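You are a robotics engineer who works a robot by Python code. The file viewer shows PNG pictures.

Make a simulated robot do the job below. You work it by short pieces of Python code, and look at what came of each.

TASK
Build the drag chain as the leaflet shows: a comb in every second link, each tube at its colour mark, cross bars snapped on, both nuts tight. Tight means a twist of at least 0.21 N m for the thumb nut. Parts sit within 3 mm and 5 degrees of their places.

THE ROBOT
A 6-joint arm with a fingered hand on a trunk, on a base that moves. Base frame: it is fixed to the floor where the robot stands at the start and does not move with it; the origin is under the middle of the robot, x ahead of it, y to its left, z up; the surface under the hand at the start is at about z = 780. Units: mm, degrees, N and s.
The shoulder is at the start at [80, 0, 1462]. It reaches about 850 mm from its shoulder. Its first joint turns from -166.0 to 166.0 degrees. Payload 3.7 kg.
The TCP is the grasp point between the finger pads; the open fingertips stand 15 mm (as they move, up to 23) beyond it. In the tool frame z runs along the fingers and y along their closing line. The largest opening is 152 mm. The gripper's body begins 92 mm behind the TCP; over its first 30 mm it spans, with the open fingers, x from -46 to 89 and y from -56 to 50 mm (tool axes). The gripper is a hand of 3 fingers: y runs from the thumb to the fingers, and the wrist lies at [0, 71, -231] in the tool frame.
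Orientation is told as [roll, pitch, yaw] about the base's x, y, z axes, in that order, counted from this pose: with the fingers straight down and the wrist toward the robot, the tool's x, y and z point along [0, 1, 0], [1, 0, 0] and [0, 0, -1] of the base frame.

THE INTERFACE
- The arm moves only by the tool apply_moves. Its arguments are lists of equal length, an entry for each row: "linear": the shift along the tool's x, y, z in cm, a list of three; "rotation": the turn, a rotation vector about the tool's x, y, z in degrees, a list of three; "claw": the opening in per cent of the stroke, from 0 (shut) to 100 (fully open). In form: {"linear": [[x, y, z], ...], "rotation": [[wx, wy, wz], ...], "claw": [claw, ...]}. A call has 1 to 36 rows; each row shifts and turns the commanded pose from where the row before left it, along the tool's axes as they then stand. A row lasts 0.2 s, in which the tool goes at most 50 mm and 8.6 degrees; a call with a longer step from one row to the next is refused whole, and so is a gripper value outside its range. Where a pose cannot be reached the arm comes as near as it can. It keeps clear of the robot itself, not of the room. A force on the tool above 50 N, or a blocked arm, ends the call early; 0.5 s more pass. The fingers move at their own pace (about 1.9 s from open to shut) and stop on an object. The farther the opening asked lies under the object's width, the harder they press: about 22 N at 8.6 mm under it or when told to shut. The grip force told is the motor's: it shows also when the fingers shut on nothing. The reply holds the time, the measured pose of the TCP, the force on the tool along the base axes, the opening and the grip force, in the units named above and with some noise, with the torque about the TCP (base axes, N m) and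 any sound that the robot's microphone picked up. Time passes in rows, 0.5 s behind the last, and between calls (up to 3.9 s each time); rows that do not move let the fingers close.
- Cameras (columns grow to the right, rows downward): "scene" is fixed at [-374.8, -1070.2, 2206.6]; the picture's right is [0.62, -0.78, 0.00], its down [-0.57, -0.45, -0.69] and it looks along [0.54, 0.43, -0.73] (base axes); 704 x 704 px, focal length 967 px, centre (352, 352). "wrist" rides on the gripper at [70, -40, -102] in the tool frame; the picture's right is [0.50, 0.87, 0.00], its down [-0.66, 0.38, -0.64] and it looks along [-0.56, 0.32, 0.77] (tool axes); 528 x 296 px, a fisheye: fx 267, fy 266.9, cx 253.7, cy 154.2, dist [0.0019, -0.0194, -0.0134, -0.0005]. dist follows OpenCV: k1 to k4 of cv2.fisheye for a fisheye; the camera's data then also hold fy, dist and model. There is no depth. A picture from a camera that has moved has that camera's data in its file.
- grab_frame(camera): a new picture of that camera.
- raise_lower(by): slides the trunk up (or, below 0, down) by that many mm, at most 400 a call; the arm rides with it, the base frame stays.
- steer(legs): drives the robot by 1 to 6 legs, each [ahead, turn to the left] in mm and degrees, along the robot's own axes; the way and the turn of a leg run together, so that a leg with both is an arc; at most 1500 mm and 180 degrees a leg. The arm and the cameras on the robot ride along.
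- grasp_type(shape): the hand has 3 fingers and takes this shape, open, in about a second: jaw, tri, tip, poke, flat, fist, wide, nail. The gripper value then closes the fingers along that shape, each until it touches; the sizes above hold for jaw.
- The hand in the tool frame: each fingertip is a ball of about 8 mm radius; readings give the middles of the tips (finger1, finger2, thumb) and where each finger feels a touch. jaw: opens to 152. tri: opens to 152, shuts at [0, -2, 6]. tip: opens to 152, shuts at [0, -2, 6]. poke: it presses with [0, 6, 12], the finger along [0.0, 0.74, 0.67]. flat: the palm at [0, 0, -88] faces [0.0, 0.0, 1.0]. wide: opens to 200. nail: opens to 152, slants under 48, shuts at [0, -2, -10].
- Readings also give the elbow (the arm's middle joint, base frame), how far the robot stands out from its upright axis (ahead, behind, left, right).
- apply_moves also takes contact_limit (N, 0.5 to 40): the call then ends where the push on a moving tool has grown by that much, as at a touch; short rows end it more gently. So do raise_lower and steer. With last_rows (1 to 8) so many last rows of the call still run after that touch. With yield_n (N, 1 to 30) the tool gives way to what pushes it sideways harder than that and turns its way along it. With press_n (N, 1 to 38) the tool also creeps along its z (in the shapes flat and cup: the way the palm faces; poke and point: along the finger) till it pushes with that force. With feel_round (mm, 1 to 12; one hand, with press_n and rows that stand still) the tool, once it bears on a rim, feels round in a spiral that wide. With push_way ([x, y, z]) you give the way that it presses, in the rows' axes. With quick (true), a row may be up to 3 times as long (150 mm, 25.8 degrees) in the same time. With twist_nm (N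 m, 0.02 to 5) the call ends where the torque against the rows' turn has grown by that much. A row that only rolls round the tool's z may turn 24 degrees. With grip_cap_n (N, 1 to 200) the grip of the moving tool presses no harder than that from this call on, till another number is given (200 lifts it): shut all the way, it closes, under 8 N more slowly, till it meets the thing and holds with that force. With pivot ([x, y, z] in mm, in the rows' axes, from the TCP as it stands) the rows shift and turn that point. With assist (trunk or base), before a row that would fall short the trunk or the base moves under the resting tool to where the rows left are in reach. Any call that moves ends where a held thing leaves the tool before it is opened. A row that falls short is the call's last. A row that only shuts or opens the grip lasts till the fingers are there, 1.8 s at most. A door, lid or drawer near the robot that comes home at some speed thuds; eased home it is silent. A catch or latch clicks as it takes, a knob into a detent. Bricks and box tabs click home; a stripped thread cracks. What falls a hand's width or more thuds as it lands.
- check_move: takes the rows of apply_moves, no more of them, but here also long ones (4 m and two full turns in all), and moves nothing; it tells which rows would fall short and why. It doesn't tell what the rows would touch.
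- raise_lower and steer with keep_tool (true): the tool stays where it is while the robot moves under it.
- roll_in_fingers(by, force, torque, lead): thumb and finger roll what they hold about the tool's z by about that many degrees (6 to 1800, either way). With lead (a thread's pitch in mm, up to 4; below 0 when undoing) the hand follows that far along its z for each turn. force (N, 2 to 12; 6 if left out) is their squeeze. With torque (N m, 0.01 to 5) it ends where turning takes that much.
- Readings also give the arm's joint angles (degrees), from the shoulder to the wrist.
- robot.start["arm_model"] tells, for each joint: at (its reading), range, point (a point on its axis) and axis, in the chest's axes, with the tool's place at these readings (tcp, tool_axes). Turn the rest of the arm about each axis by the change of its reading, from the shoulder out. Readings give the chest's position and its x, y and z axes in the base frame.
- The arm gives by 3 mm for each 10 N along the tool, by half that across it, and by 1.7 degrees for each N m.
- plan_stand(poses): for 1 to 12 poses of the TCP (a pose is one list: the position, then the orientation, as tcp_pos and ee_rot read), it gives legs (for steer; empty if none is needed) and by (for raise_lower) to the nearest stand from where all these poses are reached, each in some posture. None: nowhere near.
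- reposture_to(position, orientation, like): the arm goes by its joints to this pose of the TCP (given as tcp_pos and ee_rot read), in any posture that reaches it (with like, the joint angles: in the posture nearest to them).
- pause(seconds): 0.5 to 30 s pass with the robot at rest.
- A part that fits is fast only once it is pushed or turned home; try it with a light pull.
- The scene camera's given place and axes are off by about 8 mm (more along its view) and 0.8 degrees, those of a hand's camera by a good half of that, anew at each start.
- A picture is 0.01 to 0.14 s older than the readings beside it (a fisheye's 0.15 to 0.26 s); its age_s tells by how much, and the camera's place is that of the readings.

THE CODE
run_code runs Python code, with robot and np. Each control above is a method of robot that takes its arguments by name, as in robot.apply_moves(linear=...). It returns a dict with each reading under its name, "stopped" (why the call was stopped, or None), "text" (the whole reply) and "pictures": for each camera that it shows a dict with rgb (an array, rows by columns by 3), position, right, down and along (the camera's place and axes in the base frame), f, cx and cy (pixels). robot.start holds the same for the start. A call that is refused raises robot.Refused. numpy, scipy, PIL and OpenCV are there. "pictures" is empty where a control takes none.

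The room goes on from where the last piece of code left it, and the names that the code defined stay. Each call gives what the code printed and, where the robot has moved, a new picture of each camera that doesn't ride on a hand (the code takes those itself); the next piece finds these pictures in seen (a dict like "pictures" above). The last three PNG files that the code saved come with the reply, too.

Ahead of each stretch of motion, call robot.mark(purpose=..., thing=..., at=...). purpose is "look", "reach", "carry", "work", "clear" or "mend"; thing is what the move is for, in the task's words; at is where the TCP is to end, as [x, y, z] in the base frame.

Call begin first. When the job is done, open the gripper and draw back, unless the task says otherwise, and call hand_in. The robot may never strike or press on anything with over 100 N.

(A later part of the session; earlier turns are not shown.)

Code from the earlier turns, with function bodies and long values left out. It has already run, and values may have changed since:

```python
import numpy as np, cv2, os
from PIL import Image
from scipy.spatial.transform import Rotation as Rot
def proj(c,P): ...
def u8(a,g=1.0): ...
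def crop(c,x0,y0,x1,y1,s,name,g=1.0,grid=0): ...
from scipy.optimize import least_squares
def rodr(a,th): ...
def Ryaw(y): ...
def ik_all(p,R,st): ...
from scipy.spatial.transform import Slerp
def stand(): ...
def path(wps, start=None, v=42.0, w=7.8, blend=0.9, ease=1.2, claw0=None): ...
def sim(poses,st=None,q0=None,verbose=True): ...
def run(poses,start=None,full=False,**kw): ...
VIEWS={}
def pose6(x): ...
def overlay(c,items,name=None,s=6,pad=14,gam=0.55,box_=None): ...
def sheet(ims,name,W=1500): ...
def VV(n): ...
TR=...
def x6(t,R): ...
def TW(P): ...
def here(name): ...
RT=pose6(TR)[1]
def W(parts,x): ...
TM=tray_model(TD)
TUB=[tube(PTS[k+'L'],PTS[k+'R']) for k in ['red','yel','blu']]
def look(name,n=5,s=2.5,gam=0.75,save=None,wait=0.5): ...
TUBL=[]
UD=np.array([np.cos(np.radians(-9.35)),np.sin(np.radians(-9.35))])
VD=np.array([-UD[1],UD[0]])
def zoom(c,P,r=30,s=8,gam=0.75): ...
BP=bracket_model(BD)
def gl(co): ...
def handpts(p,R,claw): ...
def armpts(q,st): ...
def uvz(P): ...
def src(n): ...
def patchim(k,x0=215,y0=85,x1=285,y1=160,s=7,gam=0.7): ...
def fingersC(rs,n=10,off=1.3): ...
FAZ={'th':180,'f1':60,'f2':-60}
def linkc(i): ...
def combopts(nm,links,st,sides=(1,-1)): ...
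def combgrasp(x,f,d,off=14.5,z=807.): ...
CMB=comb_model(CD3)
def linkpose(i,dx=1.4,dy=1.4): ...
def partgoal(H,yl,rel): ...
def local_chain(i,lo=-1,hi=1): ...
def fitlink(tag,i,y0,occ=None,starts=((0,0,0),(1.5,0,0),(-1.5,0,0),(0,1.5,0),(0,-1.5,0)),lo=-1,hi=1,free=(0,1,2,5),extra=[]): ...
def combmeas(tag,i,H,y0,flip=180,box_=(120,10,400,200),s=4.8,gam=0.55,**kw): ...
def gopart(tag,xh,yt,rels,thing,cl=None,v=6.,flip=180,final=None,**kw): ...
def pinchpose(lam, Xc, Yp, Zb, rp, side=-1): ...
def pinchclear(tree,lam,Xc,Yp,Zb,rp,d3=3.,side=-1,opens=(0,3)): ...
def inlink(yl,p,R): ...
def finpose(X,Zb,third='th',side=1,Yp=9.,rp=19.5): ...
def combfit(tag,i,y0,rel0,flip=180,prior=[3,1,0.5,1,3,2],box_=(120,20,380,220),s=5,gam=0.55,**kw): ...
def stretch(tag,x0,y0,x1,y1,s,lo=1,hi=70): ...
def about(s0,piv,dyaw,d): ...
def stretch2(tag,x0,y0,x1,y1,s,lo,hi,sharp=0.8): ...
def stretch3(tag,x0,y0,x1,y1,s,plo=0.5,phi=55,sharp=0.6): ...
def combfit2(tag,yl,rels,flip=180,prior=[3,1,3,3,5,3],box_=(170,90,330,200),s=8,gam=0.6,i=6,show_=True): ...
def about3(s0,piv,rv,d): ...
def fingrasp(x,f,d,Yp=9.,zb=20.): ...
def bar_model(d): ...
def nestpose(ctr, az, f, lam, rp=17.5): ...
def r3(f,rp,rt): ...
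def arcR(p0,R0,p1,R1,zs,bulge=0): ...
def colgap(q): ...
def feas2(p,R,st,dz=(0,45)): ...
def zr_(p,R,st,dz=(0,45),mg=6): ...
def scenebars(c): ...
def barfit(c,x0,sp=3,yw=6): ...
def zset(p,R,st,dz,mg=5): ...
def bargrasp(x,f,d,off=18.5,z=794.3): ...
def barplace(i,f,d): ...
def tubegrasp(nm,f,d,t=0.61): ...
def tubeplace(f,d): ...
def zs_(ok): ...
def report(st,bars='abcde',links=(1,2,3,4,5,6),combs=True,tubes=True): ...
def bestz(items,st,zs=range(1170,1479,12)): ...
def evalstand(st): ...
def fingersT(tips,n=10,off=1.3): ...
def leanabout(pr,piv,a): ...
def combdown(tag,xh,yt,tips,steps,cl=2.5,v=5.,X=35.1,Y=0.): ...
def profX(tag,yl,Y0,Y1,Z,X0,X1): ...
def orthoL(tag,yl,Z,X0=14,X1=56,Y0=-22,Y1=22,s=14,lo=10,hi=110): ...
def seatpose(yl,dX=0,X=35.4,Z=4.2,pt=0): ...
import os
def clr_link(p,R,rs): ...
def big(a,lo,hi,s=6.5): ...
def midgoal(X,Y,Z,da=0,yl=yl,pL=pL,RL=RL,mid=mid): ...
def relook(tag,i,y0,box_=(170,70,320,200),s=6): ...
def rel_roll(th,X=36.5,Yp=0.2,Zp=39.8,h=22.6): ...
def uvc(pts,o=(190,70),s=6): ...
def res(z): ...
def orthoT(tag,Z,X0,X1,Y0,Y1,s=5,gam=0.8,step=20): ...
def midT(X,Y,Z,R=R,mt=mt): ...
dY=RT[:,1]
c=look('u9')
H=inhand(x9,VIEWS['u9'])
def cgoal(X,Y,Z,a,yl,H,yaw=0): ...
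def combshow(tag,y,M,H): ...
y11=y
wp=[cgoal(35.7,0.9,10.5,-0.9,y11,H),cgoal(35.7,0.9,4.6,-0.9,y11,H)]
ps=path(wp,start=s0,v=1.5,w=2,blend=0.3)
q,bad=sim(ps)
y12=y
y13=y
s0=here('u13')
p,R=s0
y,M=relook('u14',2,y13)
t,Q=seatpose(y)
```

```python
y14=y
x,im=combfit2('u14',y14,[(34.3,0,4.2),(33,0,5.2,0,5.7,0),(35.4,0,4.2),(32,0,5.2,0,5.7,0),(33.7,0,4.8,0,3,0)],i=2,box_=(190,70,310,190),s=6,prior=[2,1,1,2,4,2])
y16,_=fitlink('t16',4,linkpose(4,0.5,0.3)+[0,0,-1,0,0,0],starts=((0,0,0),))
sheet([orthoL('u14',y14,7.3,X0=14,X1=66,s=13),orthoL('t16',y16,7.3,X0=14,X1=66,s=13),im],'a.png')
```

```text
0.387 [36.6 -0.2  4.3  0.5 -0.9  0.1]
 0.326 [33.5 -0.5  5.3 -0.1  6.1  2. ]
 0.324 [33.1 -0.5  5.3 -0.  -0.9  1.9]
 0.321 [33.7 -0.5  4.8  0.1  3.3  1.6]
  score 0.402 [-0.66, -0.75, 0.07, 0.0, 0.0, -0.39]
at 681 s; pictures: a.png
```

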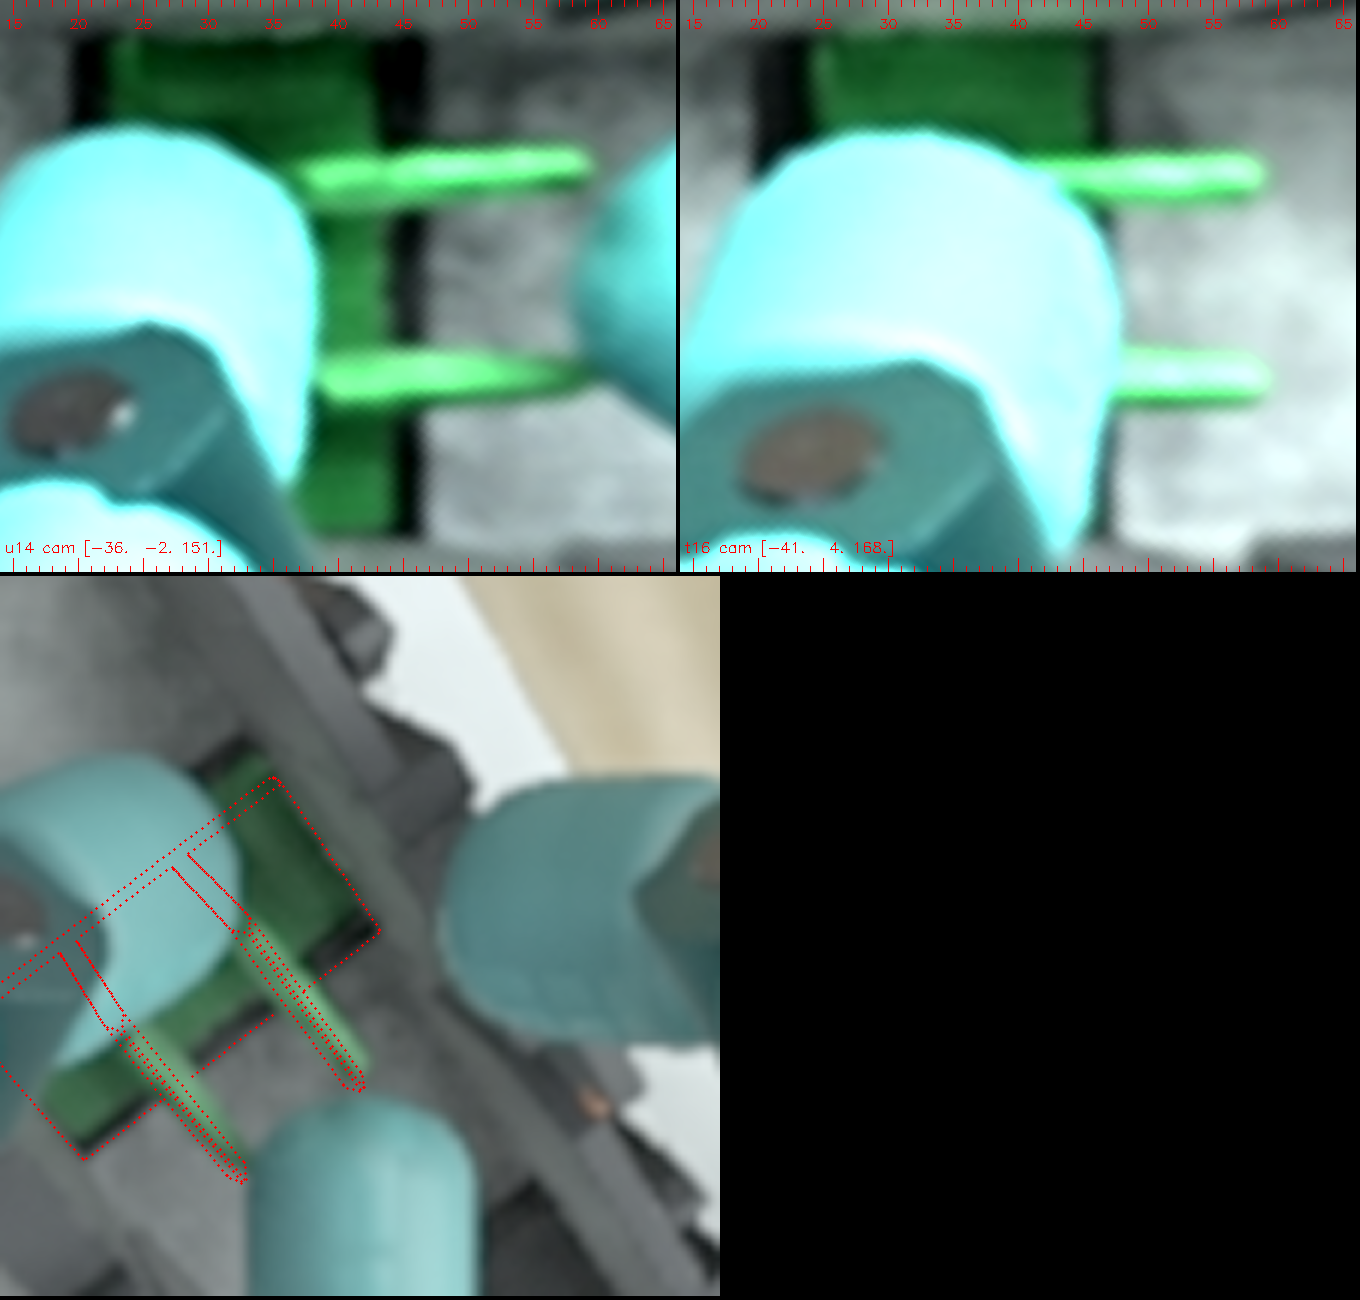

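```python
s0=here('u14'); p,R=s0; dX=RT[:,0]
robot.mark(purpose='work',thing='comb',at=(p+dX*6.5).round(1).tolist())
ps=[(p+dX*d+[0,0,0.2],R,16.5) for d in (1.5,3,4.2,5.4,6.5,6.5)]
r=run(ps,start=s0)
s1=(ps[-1][0],R)
robot.mark(purpose='clear',thing='comb',at=(p+dX*3+[0,0,24]).round(1).tolist())
r=run([(p+dX*5+[0,0,2],R,16.5),(p+dX*3+[0,0,8],R,20),(p+dX*1+[0,0,17],R,26),(p+[0,0,22],R,30)],start=s1)
y,M=relook('u15',2,y14); y15=y
sheet([orthoL('u15',y15,7.3,X0=14,X1=66,s=13),orthoL('t16',y16,7.3,X0=14,X1=66,s=13)],'a.png')
```

```text
STOP: None time_s 682.5 | tcp_pos [494.0, 12.0, 825.5] | ee_rot [24.0, -13.0, -71.0] | force [1.1, 0.6, 0.8] | ft_torque [0.0, 0.02, -0.01] | opening 23.5 | grasp_force 0.1 | fingertips [[17.4, 9.5, 6.3], [-16.8, 10.2, 5.6], [-0.6, -20.9, 5.9]] | joint angles [-100.9, 6.6, 0.0, 116.9, -7.5, -89.9, 146.5] | chest position [327.6, -332.0, 1266.2]
   > touch: [-, [-39.8, 13.1, -6.2], -]
   > joints allow a turn about the tool's z of: [20.0, -40.0]
STOP: None time_s 683.7 | tcp_pos [495.8, 18.2, 846.7] | ee_rot [24.0, -13.0, -71.0] | force [0.5, 0.1, 0.7] | ft_torque [0.01, 0.0, -0.01] | opening 43.7 | grasp_force 0.0 | fingertips [[26.0, 15.4, 5.9], [-27.6, 15.3, 5.4], [0.3, -31.3, 6.1]] | joint angles [-100.7, 9.3, 0.0, 118.4, -7.4, -94.1, 145.8] | chest position [327.5, -332.0, 1266.2]
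   > joints allow a turn about the tool's z of: [20.0, -40.0]
  score 0.372 [-0.03, -0.49, -0.15, 0.0, 0.0, -0.06]
  score 0.372 [-0.02, -0.49, -0.15, 0.0, 0.0, -0.06]
  score 0.372 [-0.02, -0.49, -0.15, 0.0, 0.0, -0.06]
link [ 495.1   53.4  782.6    0.     0.  -100. ] tcp [33.6  6.4 63.5] tips [[31.3, 36.7, 72.1], [61.0, -4.8, 51.2], [6.7, -5.4, 51.2]] mid [33.9 -5.1 51.2] r [30.9 31.6 31.3] F [0.14, 0.08, -0.14] 0.0 None
at 684 s; pictures: scene, a.png
```

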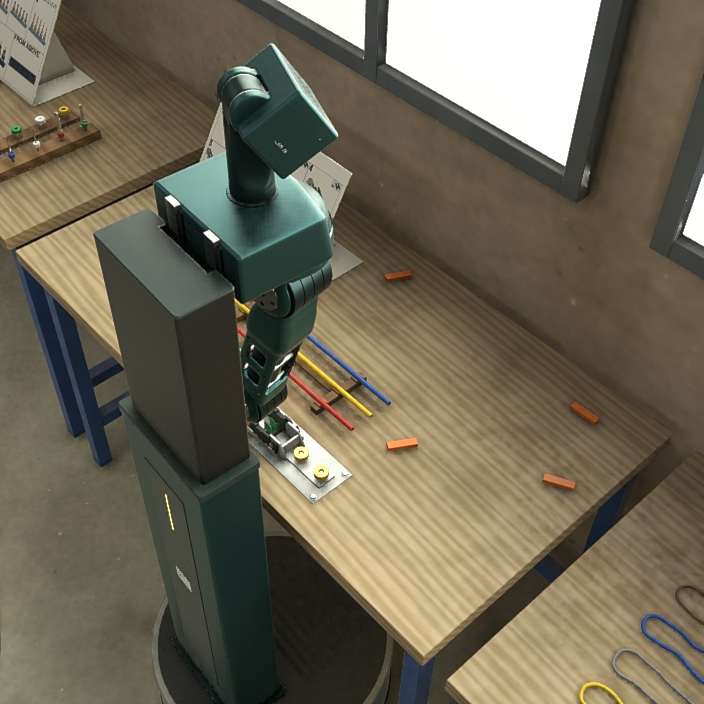

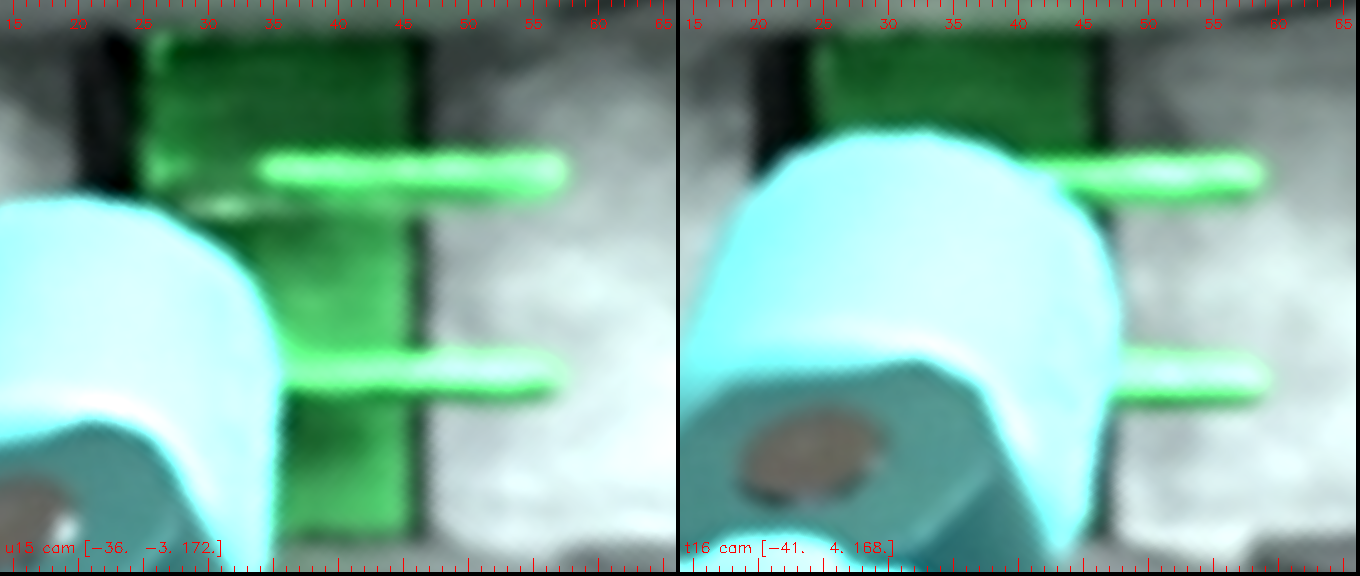

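```python
print(list(VIEWS.keys()))
print('TUB',TUB if len(str(TUB))<600 else type(TUB)); print('TUBL',TUBL if len(str(TUBL))<600 else type(TUBL))
print([ (v.min(0).round(1).tolist(),v.max(0).round(1).tolist()) for v in TM])
print([ (v.min(0).round(1).tolist(),v.max(0).round(1).tolist()) for v in BP])
def seers(P,lo=(40,10),hi=(490,230),n=8):
    L=[]
    for k,c in VIEWS.items():
        if c.get('model')!='fisheye': continue
        u,v=proj(c,P); d=np.linalg.norm(P-c['position'])
        if lo[0]<u<hi[0] and lo[1]<v<hi[1] and (P-c['position'])@c['along']>0 and not VV(k)['mask'][int(v),int(u)]: L.append((round(d),k,round(u),round(v)))
    L.sort(); return L[:n]
print(seers(TW([-54,0,15]),n=14)); print(seers(TW([439,0,15]),n=14)); print(seers(uvz(826,275,910) if False else np.array([860,140,910.]),n=14))
import glob; print([os.path.basename(f) for f in sorted(glob.glob('/workdir/runs/start0/*.png'))][:80])
```

```text
['start', 't1', 't2', 'S', 'l0', 'l1', 'l2', 'b0', 'b1', 'b2', 'b3', 'p1a', 'p1b', 'p1c', 'p1d', 'p1e', 'p1f', 'p1g', 'p1h', 'p1i', 'p1j', 'p1k', 'p1z', 'e1', 'e2', 'p2a', 'p2b', 'p2c', 'p2d', 'p2e', 'p2f', 'p2z', 'f1', 'f2', 'p3a', 'p3b', 'p3c', 'p3z', 'a0', 'a1', 'a2', 'p4a', 'S4', 'p4b', 'p4c', 'p4d', 'p4e', 'p4f', 'p4z', 'S9', 'c1', 'c2', 'c3', 'p5a', 'p5b', 'p5c', 'r5', 'd1', 'd2', 'd3', 'p6a', 'p6b', 'p6c', 'p6d', 'r6', 'k1', 'k2', 'k3', 'k4', 'k5', 'k6', 'k7', 'k8', 'k9', 'k10', 'k11', 'k12', 'm1', 'm2', 'm3', 'S11', 'm4', 'Sm4', 'm5', 'Sm5', 'm6', 'n1', 'n2', 'n3', 'n4', 'n5', 'Sn5', 'n6', 'Sn6', 'n7', 'n8', 'nx', 'nx2', 'n9', 'n10', 'n11', 'o1', 'o2', 'o3', 'o4', 'o5', 'o6', 'q1', 'q2', 'q3', 'q4', 'q5', 'q6', 'q7', 'q8', 'q9', 'q10', 'q11', 'q12', 'q13', 'q14', 's1', 's2', 's3', 's4', 's5', 's6', 's7', 's8', 's9', 's10', 's11', 's12', 's13', 's14',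 's15', 's16', 't3', 't4', 't5', 't6', 'Sb', 't7', 't8', 't9', 't10', 't11', 't11b', 't12', 't13', 't14', 't15', 't16', 'Sc', 'u1', 'u2', 'u3', 'u4', 'u5', 'u6', 'u7', 'u8', 'u9', 'u10', 'u11', 'u12', 'u13', 'u14', 'u15']
TUB <class 'list'>
TUBL <class 'list'>
[([-20.0, 24.7, 0.0], [-5.7, 28.8, 35.5]), ([-5.7, 24.7, 0.0], [5.7, 28.8, 12.2]), ([5.7, 24.7, 0.0], [15.8, 28.8, 35.5]), ([-81.9, 20.0, 0.0], [-20.0, 28.8, 35.5]), ([-20.0, 30.2, 0.0], [438.3, 32.7, 9.5]), ([-20.0, -28.8, 0.0], [-5.7, -24.7, 35.5]), ([-5.7, -28.8, 0.0], [5.7, -24.7, 12.2]), ([5.7, -28.8, 0.0], [15.8, -24.7, 35.5]), ([-81.9, -28.8, 0.0], [-20.0, -20.0, 35.5]), ([-20.0, -32.7, 0.0], [438.3, -30.2, 9.5]), ([-81.9, -20.0, 0.0], [-54.2, 20.0, 35.5]), ([-81.9, -47.4, -0.0], [557.8, 47.4, 0.0]), ([467.0, -3.0, 0.0], [473.0, 3.0, 18.3]), ([523.0, -3.0, 0.0], [529.0, 3.0, 18.3])]
[([-14.9, 20.0, 0.0], [35.2, 23.8, 35.8]), ([-5.1, 23.8, 12.8], [5.1, 28.0, 23.0]), ([-14.9, -23.8, 0.0], [35.2, -20.0, 35.8]), ([-5.1, -28.0, 12.8], [5.1, -23.8, 23.0]), ([20.6, -20.0, 0.0], [24.6, 20.0, 27.9]), ([24.6, -20.0, 0.0], [125.0, 20.0, 4.6])]
[(258, 't2', 267, 132), (522, 's4', 41, 212)]
[(125, 's13', 345, 63), (127, 'n6', 401, 28), (128, 's10', 380, 28), (128, 's9', 381, 28), (130, 's12', 348, 61), (131, 's14', 343, 61), (134, 's11', 374, 24), (135, 'p6d', 151, 103), (138, 's16', 305, 31), (142, 'm4', 265, 123), (144, 's15', 305, 28), (147, 'm3', 269, 118), (147, 'q14', 203, 161), (148, 'q12', 198, 154)]
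[(259, 'o3', 42, 227), (277, 'l2', 331, 24), (330, 'o1', 49, 135), (364, 'l0', 291, 193), (368, 'l1', 290, 198)]
['a.png', 'b.png', 'base.png', 'c.png', 'leaf.png', 'o.png', 'parts.png', 't.png', 'tray.png', 'w.png']
at 684 s; pictures: none, as the robot has not moved
```

```python
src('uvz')
def leafortho(tag,s=3.4,gam=0.9,v0=486,v1=63,t0=0,t1=1):
    c=VV(tag); Lh=np.hypot(152,1039-779); vs=np.linspace(v0,v1,int(abs(v0-v1)*s)); ts=np.linspace(t1,t0,int(Lh*(t1-t0)*s))
    A=np.array(uvz(750,0,779)); dv=np.array(uvz(750,1,779))-A; dt=np.array(uvz(902,0,1039))-A
    P=A+vs[None,:,None]*dv+ts[:,None,None]*dt; uv=proj(c,P).astype(np.float32)
    return u8(cv2.remap(c['rgb'].astype(np.float32),uv[...,0],uv[...,1],cv2.INTER_CUBIC),gam)
Image.fromarray(leafortho('l2')).save('a.png'); Image.fromarray(leafortho('l1')).save('b.png')
im=Image.open('leaf.png'); print(im.size)
c=VV('t2'); sheet([zoom(c,TW([-40,0,15]),r=55,s=6),zoom(VV('u5'),TW([-40,0,15]),r=110,s=3)],'c.png')
```

```text
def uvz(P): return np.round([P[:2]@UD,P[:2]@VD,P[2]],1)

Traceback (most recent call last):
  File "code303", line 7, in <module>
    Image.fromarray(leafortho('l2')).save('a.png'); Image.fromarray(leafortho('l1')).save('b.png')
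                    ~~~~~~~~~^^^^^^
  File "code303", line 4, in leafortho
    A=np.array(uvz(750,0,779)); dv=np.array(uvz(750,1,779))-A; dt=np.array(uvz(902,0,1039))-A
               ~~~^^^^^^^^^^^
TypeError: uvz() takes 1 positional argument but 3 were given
at 684 s; pictures: none, as the robot has not moved
```

```python
def UVZ(u,v,z): return np.r_[u*UD+v*VD,z]
def leafortho(tag,s=3.4,gam=0.9,v0=486,v1=63,t0=0,t1=1):
    c=VV(tag); Lh=np.hypot(152,1039-779); vs=np.linspace(v0,v1,int(abs(v0-v1)*s)); ts=np.linspace(t1,t0,int(Lh*(t1-t0)*s))
    A=UVZ(750,0,779); dv=UVZ(750,1,779)-A; dt=UVZ(902,0,1039)-A
    P=A+vs[None,:,None]*dv+ts[:,None,None]*dt; uv=proj(c,P).astype(np.float32)
    return u8(cv2.remap(c['rgb'].astype(np.float32),uv[...,0],uv[...,1],cv2.INTER_CUBIC),gam)
Image.fromarray(leafortho('l2')).save('a.png'); Image.fromarray(leafortho('l1')).save('b.png')
c=VV('t2'); sheet([zoom(c,TW([-40,0,15]),r=55,s=6),zoom(VV('u5'),TW([-40,0,15]),r=110,s=3)],'c.png')
```

```text
at 684 s; pictures: a.png, b.png, c.png
```

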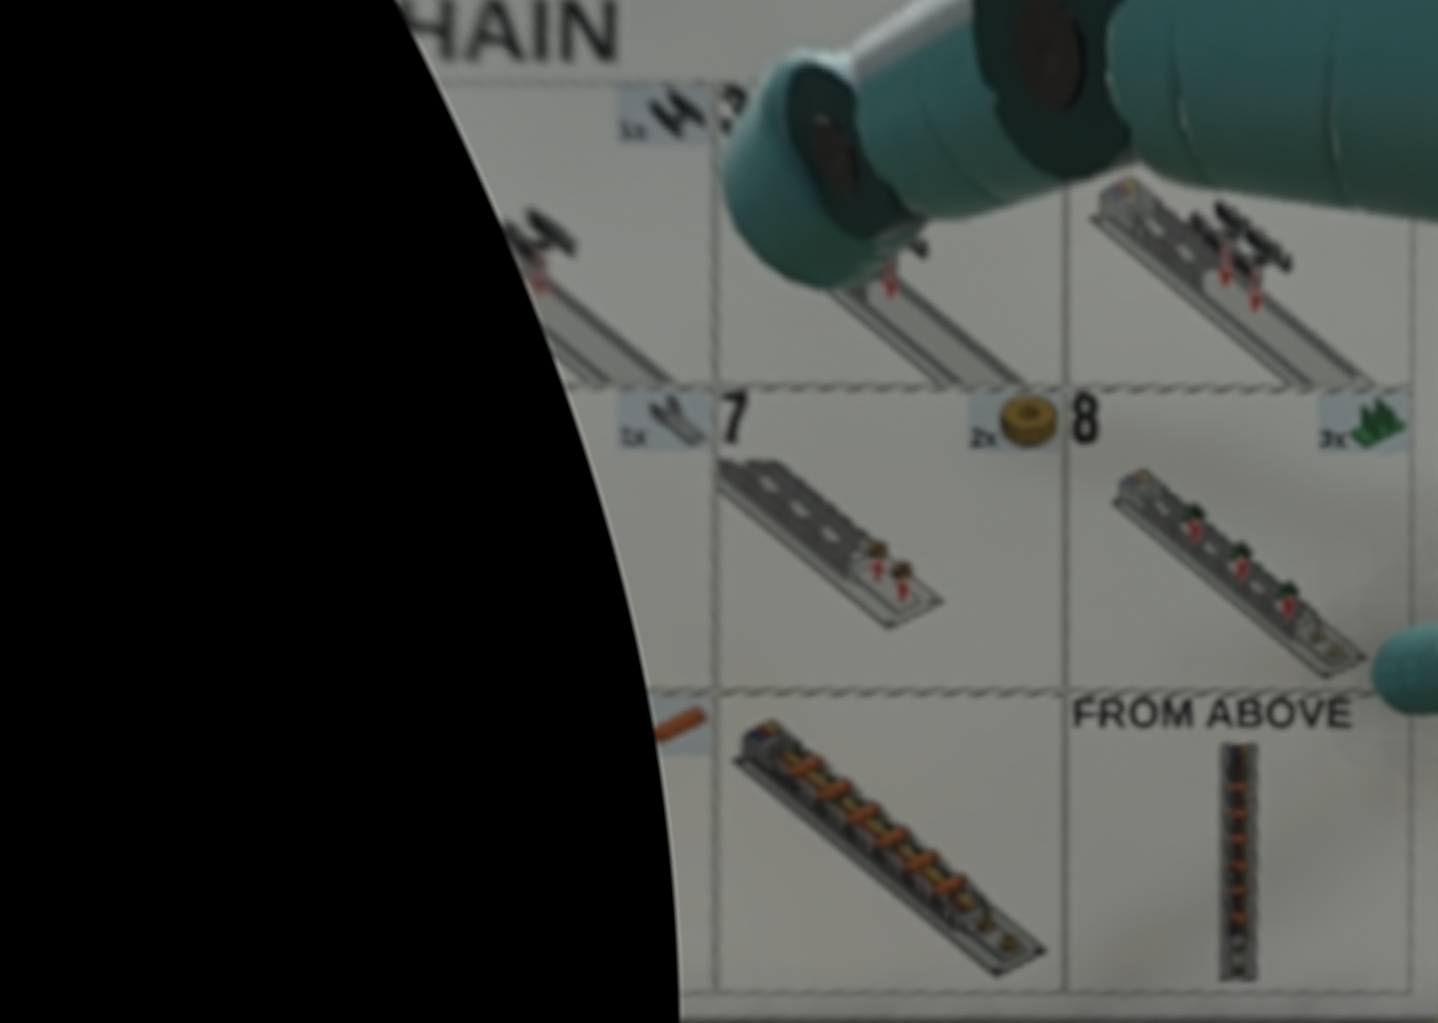

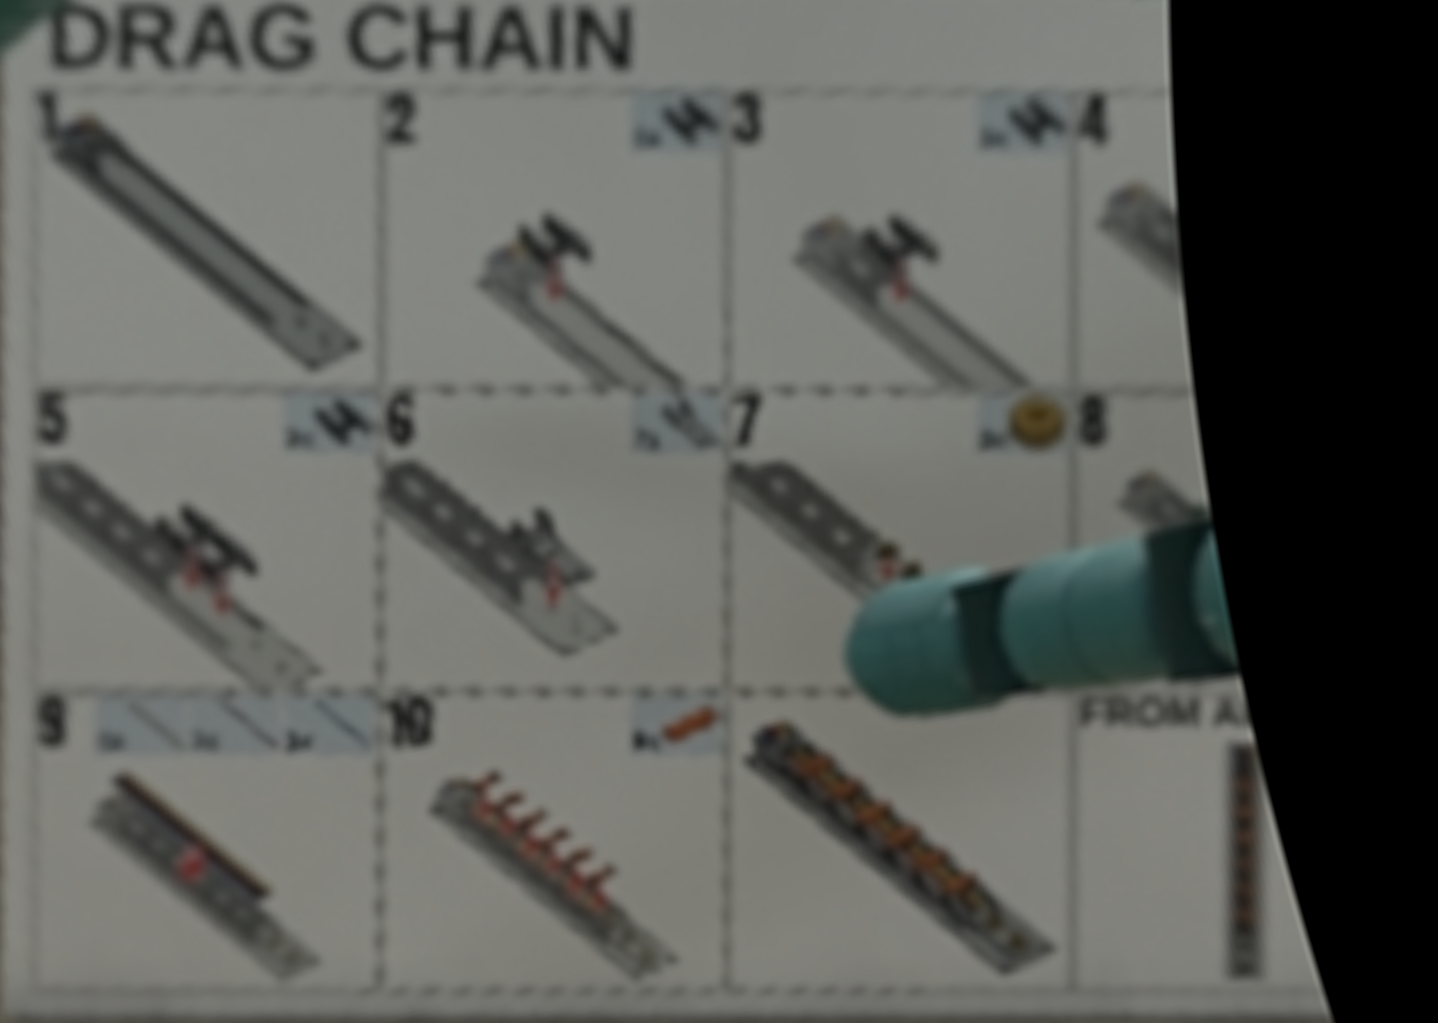

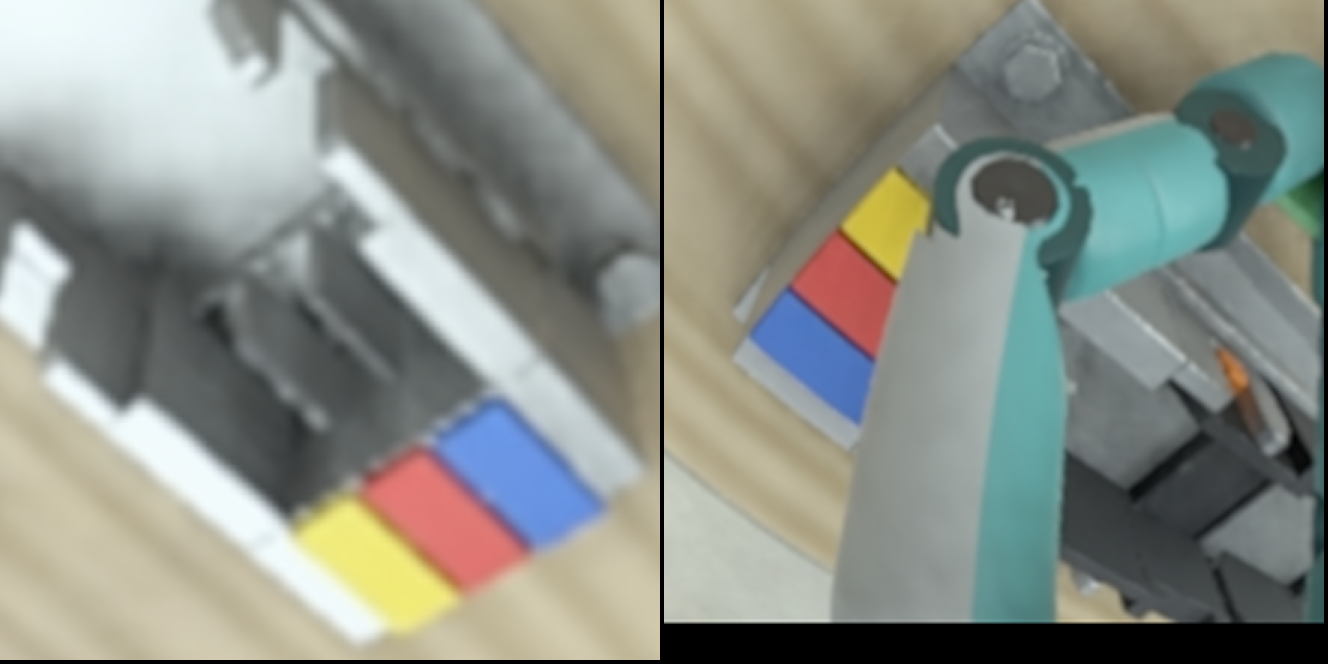

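```python
def tubeness(I,nm):
    I=I.astype(float); S=I.sum(-1)+20; r,g_,b=I[...,0],I[...,1],I[...,2]
    if nm=='red': return np.clip(((r-np.maximum(g_,b))-0.9*np.abs(g_-b))/S*6,0,1)
    if nm=='blue': return np.clip((b-np.maximum(r,g_))/S*8,0,1)
    return np.clip((((np.minimum(r,g_)-b)/S)-0.12)*9,0,1)*(np.abs(r-g_)/S<0.09)
from scipy.ndimage import map_coordinates
def tubecuts(tag,nm,Xs,Y0,Z0,half=12,fr=None):
    # for each X: the ray through the middle of the tube's picture
    c=VV(tag); T=tubeness(c['rgb'],nm); cp=np.array(c['position']); out=[]; h,w=T.shape
    for X in Xs:
        P=fr(X) if fr else TW([X,Y0,Z0]); n=np.cross(P-cp,RT[:,0]); n/=np.linalg.norm(n); s=np.linspace(-half,half,97); uv=proj(c,P+s[:,None]*n)
        if (P-cp)@c['along']<20 or uv.min()<3 or uv[:,0].max()>w-4 or uv[:,1].max()>h-4: continue
        if c['mask'][uv[:,1].astype(int),uv[:,0].astype(int)].any(): continue
        t=map_coordinates(T,[uv[:,1],uv[:,0]],order=1)
        if t.max()<0.4 or t[:4].max()>0.25*t.max() or t[-4:].max()>0.25*t.max(): continue
        i=np.nonzero(t>0.5*t.max())[0]; wd=s[i[-1]]-s[i[0]]
        if 7<wd<14: out.append((X,P+n*(s[i[-1]]+s[i[0]])/2,n,wd,np.linalg.norm(P-cp)))
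    return out
tags=['t7','t8','t9','t12','t13','t14','t16','u3','u4','u5','u6','u8','u9','u10','u11','u14','u15','s8','s9','s13','s15','s16','q12','q14','t3','t5']
TA={}
for nm,Y0 in (('red',108),('yellow',156),('blue',204)):
    A=[];b=[];ws=[];wd=[]
    for k in tags:
        for X,P,n,w_,d in tubecuts(k,nm,range(20,490,15),Y0,17.5):
            if d>330: continue
            Pl=(P-TR[:3])@RT; nl=n@RT; t=(X-250)/240; A.append([nl[1],nl[2],nl[1]*t,nl[2]*t,nl[2]*t*t]); b.append(nl[1:]@Pl[1:]); ws.append(150/d); wd.append(w_)
    A,b,ws=map(np.array,(A,b,ws)); s=least_squares(lambda x:(A@x-b)*ws,[Y0,17.5,0,0,0],loss='cauchy',f_scale=0.6); TA[nm]=s.x; print(nm,len(b),s.x.round(2),'res %.2f'%np.median(np.abs(s.fun)),'width %.1f'%np.median(wd))
for nm in TA:
    for X in (6,490): print(nm,X,seers(TW([X,TA[nm][0],TA[nm][1]]),n=6))
```

```text
red 149 [109.4  17.8   0.3  -0.6  -0.6] res 0.25 width 9.5
yellow 100 [157.3  17.    0.6  -0.1   0.6] res 0.30 width 8.5
blue 137 [205.3  18.    0.4  -0.3  -0.7] res 0.24 width 8.2
red 6 [(160, 'u8', 297, 159), (161, 'u9', 299, 158), (183, 'p1b', 380, 135), (187, 'p1a', 382, 123), (196, 'p1z', 374, 119), (292, 't2', 152, 155)]
red 490 [(146, 'n10', 54, 42), (183, 'n11', 99, 20), (184, 'q9', 83, 124), (185, 'q10', 82, 128), (185, 'q5', 83, 125), (185, 'q8', 83, 124)]
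yellow 6 [(173, 'u7', 359, 114), (176, 'u8', 351, 111), (177, 'u9', 352, 109), (184, 'u6', 362, 100), (192, 'l2', 61, 34), (195, 'u5', 357, 89)]
yellow 490 [(219, 'q9', 42, 136), (220, 'q10', 42, 139), (220, 'q5', 42, 136), (220, 'q8', 42, 136), (221, 'c1', 462, 34), (222, 'q7', 43, 134)]
blue 6 [(199, 'u7', 402, 75), (202, 'u8', 394, 72), (203, 'u9', 395, 71), (207, 'l2', 117, 53), (211, 'u6', 402, 65), (222, 'u5', 395, 57)]
blue 490 [(179, 'c2', 466, 111), (193, 'q1', 415, 87), (212, 'c1', 428, 78), (224, 't7', 316, 114), (248, 'b1', 373, 140), (252, 't3', 204, 228)]
at 684 s; pictures: none, as the robot has not moved
```

```python
def endstrip(tag,nm,X0,s=12,L=16):
    c=VV(tag); cp=np.array(c['position']); x=TA[nm]; t=(X0-250)/240; P=TW([X0,x[0]+x[2]*t,17.6]); n=np.cross(P-cp,RT[:,0]); n/=np.linalg.norm(n)
    a=(np.arange(2*L*s)+.5)/s-L; b=(np.arange(18*s)+.5)/s-9; Q=P+a[None,:,None]*RT[:,0]+b[:,None,None]*n; uv=proj(c,Q).astype(np.float32)
    im=np.ascontiguousarray(u8(cv2.remap(c['rgb'].astype(np.float32),uv[...,0],uv[...,1],cv2.INTER_CUBIC),0.8)); d=(cp-P)@RT; ct=d[0]/np.hypot(d[1],d[2])
    for X in range(X0-L+1,X0+L):
        u=int((X-X0+L)*s); cv2.line(im,(u,0),(u,12 if X%5==0 else 5),(0,255,0),1); cv2.line(im,(u,im.shape[0]-(12 if X%5==0 else 5)),(u,im.shape[0]),(0,255,0),1)
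        if X%5==0: cv2.putText(im,str(X),(u-12,26),0,0.45,(0,255,0),1)
    cv2.putText(im,'%s ell %.1f'%(tag,5*abs(ct)),(4,im.shape[0]-16),0,0.5,(0,255,0),1); return im
sheet([endstrip(k,nm,X,s=11) for nm,X,ks in [('red',6,['u8','p1b','p1z','t2']),('yellow',6,['u7','u8','u5','l2']),('blue',6,['u7','u9','u5','l2']),('red',490,['n10','n11','q9','t7']),('yellow',490,['q9','c1','t7','c2']),('blue',490,['c2','q1','c1','t7'])] for k in ks],'a.png',W=1440)
```

```text
at 684 s; pictures: a.png
```

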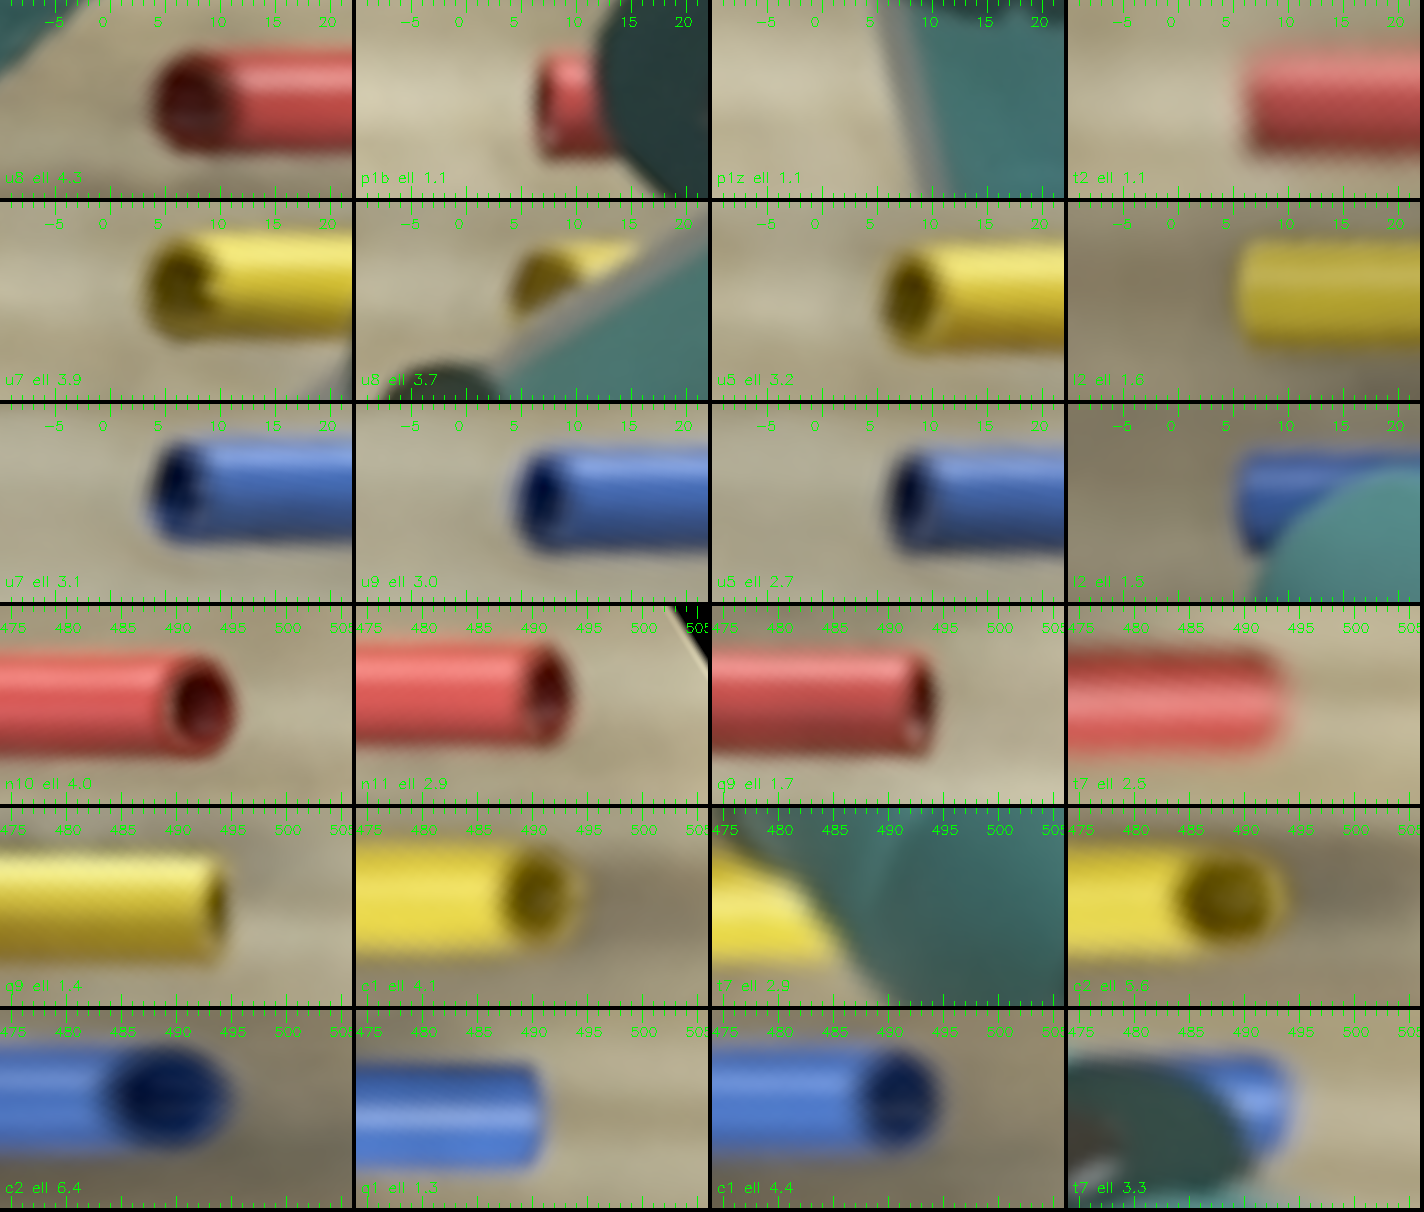

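```python
st=stand(); XG=7.3+155.; LANE={'red':0.,'yellow':13.9,'blue':-13.9}
def tg(nm,XG=XG,lam=0,d=90):
    x=TA[nm]; P=TW([XG,x[0]+x[2]*(XG-250)/240,17.3]); R=rodr(RT[:,0],np.radians(lam))@Ryaw(TR[5]+d-FAZ['f1']); return P-R@np.array([4.1*np.cos(np.radians(30)),4.1*np.sin(np.radians(30)),6]),R
def tp(nm,Z=42,pt=5.9,X=105.,lam=0,d=90):
    P=TW([X,LANE[nm]+0.3,Z]); R=rodr(RT[:,1],np.radians(pt))@rodr(RT[:,0],np.radians(lam))@Ryaw(TR[5]+d-FAZ['f1']); return P-R@np.array([4.1*np.cos(np.radians(30)),4.1*np.sin(np.radians(30)),6]),R
for lam in (0,8):
  for zc in range(1266,1479,26):
    s=st[:3]+(zc,); print(lam,zc,[round(feas2(*tg(nm,lam=lam),s,dz=(0,55))) for nm in LANE],[round(feas2(*tp(nm,lam=lam),s,dz=(0,30))) for nm in LANE],round(armpts(ik_all(*tp('blue',lam=lam),s)[1],s)[0][2,2]))
print(ik_all(*tg('red'),st)[1].round(),ik_all(*tp('red'),st)[1].round())
sheet([orthoT('u3',4,60,300,80,240,3.5),orthoT('t7',4,200,500,80,240,3.5),zoom(VV('Sc'),TW([390,150,5]),r=45,s=6)],'a.png')
```

```text
0 1266 [7, 5, 4] [21, 21, 21] 929
0 1292 [11, 9, 8] [25, 26, 23] 953
0 1318 [16, 14, 12] [28, 30, 26] 977
0 1344 [21, 18, 16] [30, 33, 28] 1003
0 1370 [25, 22, 20] [33, 35, 31] 1028
0 1396 [30, 27, 25] [36, 38, 33] 1054
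0 1422 [34, 31, 29] [39, 41, 36] 1080
0 1448 [39, 36, 34] [42, 45, 39] 1107
0 1474 [44, 40, 38] [46, 48, 43] 1134
8 1266 [8, 7, 6] [21, 21, 21] 928
8 1292 [14, 12, 11] [24, 25, 22] 952
8 1318 [19, 17, 15] [26, 28, 24] 977
8 1344 [24, 22, 20] [28, 30, 25] 1002
8 1370 [29, 26, 24] [29, 32, 27] 1028
8 1396 [34, 31, 29] [31, 34, 28] 1054
8 1422 [39, 36, 34] [33, 36, 30] 1080
8 1448 [44, 41, 39] [35, 38, 32] 1106
8 1474 [49, 46, 44] [37, 40, 34] 1133
[-60.   5.   0. 117.  35. -98. 130.] [-82.   5.   0. 121.  26. -87. 146.]
at 684 s; pictures: a.png
```

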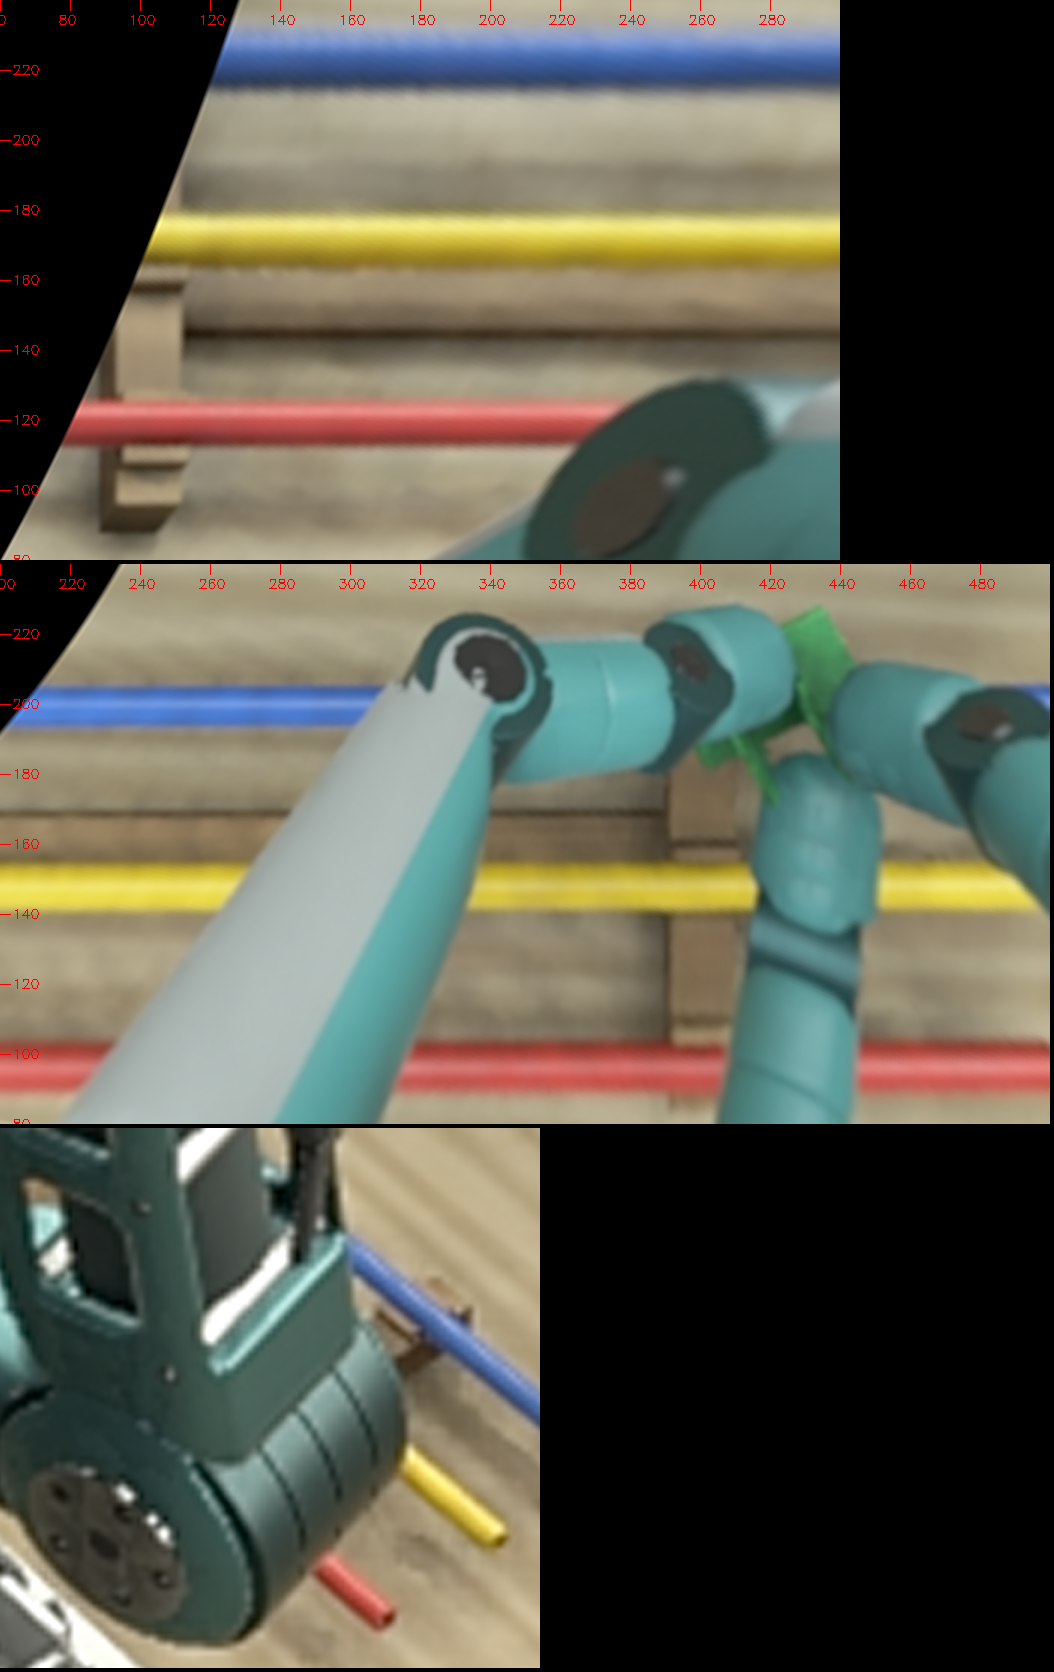

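```python
s0=here('u15'); G=tg('red')
mid_=((s0[0]+G[0])/2+[0,0,24],Slerp([0,1],Rot.from_matrix([s0[1],G[1]]))(0.6).as_matrix(),27)
ps=path([mid_,(G[0]+[0,0,30],G[1],26),G+(26,)],start=s0,v=24,w=6,blend=0.8); q,bad=sim(ps); assert not bad
for p,R,c_ in ps:
    Hp,rr=handpts(p,R,c_); L=(Hp-TR[:3])@RT; low=L[:,2]-rr; k=np.argmin(low); print(((p-TR[:3])@RT).round(),L[k].round(),low[k].round(), 'chain gap',np.round(min([(np.hypot(max(abs(l[1])-28.8,0),max(l[2]-35.5,0))-r_) for l,r_ in zip(L,rr)]),1))
```

```text
rows 8 margin 12 maxdq 9 leaflet 120 armlow 867 end [-60.0, 5.0, 117.0, 35.0, -98.0, 130.0]  
[108.  13.  64.] [135.   2.  52.] 43.0 chain gap 7.2
[118.  30.  66.] [144.  18.  55.] 45.0 chain gap 9.8
[128.  48.  67.] [154.  35.  57.] 48.0 chain gap 13.1
[139.  66.  64.] [164.  53.  56.] 47.0 chain gap 21.9
[150.  85.  59.] [175.  71.  52.] 42.0 chain gap 35.8
[159. 100.  51.] [184.  87.  44.] 35.0 chain gap 48.8
[162. 105.  33.] [162. 133.  27.] 17.0 chain gap 49.3
[162. 105.  23.] [162. 133.  17.] 8.0 chain gap 45.6
at 684 s; pictures: none, as the robot has not moved
```

```python
robot.mark(purpose='reach',thing='red tube',at=G[0].round(1).tolist())
r=run(ps,start=s0)
c=look('v1'); crop(VV('v1'),0,0,528,296,2.6,'b.png',g=0.75)
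def tubeline(tag,nm,P0,d0,Xs,half=12,zfix=None):
    cuts=tubecuts(tag,nm,Xs,0,0,half=half,fr=lambda X:P0+d0*X); return cuts
p,R=here('v1'); print('tips',((p+c['tips']@R.T-TR[:3])@RT).round(1).tolist())
for X,P,n,w_,d in tubecuts('v1','red',range(90,490,15),109.3,17.6):
    cp=np.array(VV('v1')['position']); Q=cp+(P-cp)*(800.1-cp[2])/(P[2]-cp[2]); print(((Q-TR[:3])@RT).round(1),round(w_,1),end=' | ')
```

```text
STOP: None time_s 686.2 | tcp_pos [583.0, -54.8, 805.3] | ee_rot [0.0, 0.1, -69.3] | force [0.2, 0.1, 0.6] | ft_torque [-0.01, 0.04, 0.02] | opening 38.8 | grasp_force 0.0 | fingertips [[23.7, 14.3, 6.4], [-23.8, 14.0, 6.4], [-0.5, -28.1, 6.4]] | joint angles [-60.6, 4.9, 0.0, 116.6, 35.2, -98.3, 130.3] | chest position [327.4, -332.1, 1266.2]
   > joints allow a turn about the tool's z of: [40.0, -30.0]
tips [[162.1, 133.2, 17.0], [185.7, 92.0, 16.8], [137.6, 91.0, 16.9]]
[105.  109.   17.6] 10.5 | [120.  108.9  17.6] 10.2 | [150.1 108.9  17.6] 10.2 | [165.1 109.   17.6] 10.5 | [210.1 109.   17.6] 10.0 | [225.  109.3  17.6] 10.0 | [240.1 109.2  17.6] 10.2 | [255.1 109.2  17.6] 10.2 | [270.  109.3  17.6] 10.0 | [284.9 109.4  17.6] 10.2 | [300.  109.3  17.6] 10.0 | [315.1 109.2  17.6] 10.2 | [330.2 109.   17.6] 10.5 | [345.4 108.8  17.6] 13.0 |
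at 687 s; pictures: scene, b.png
```

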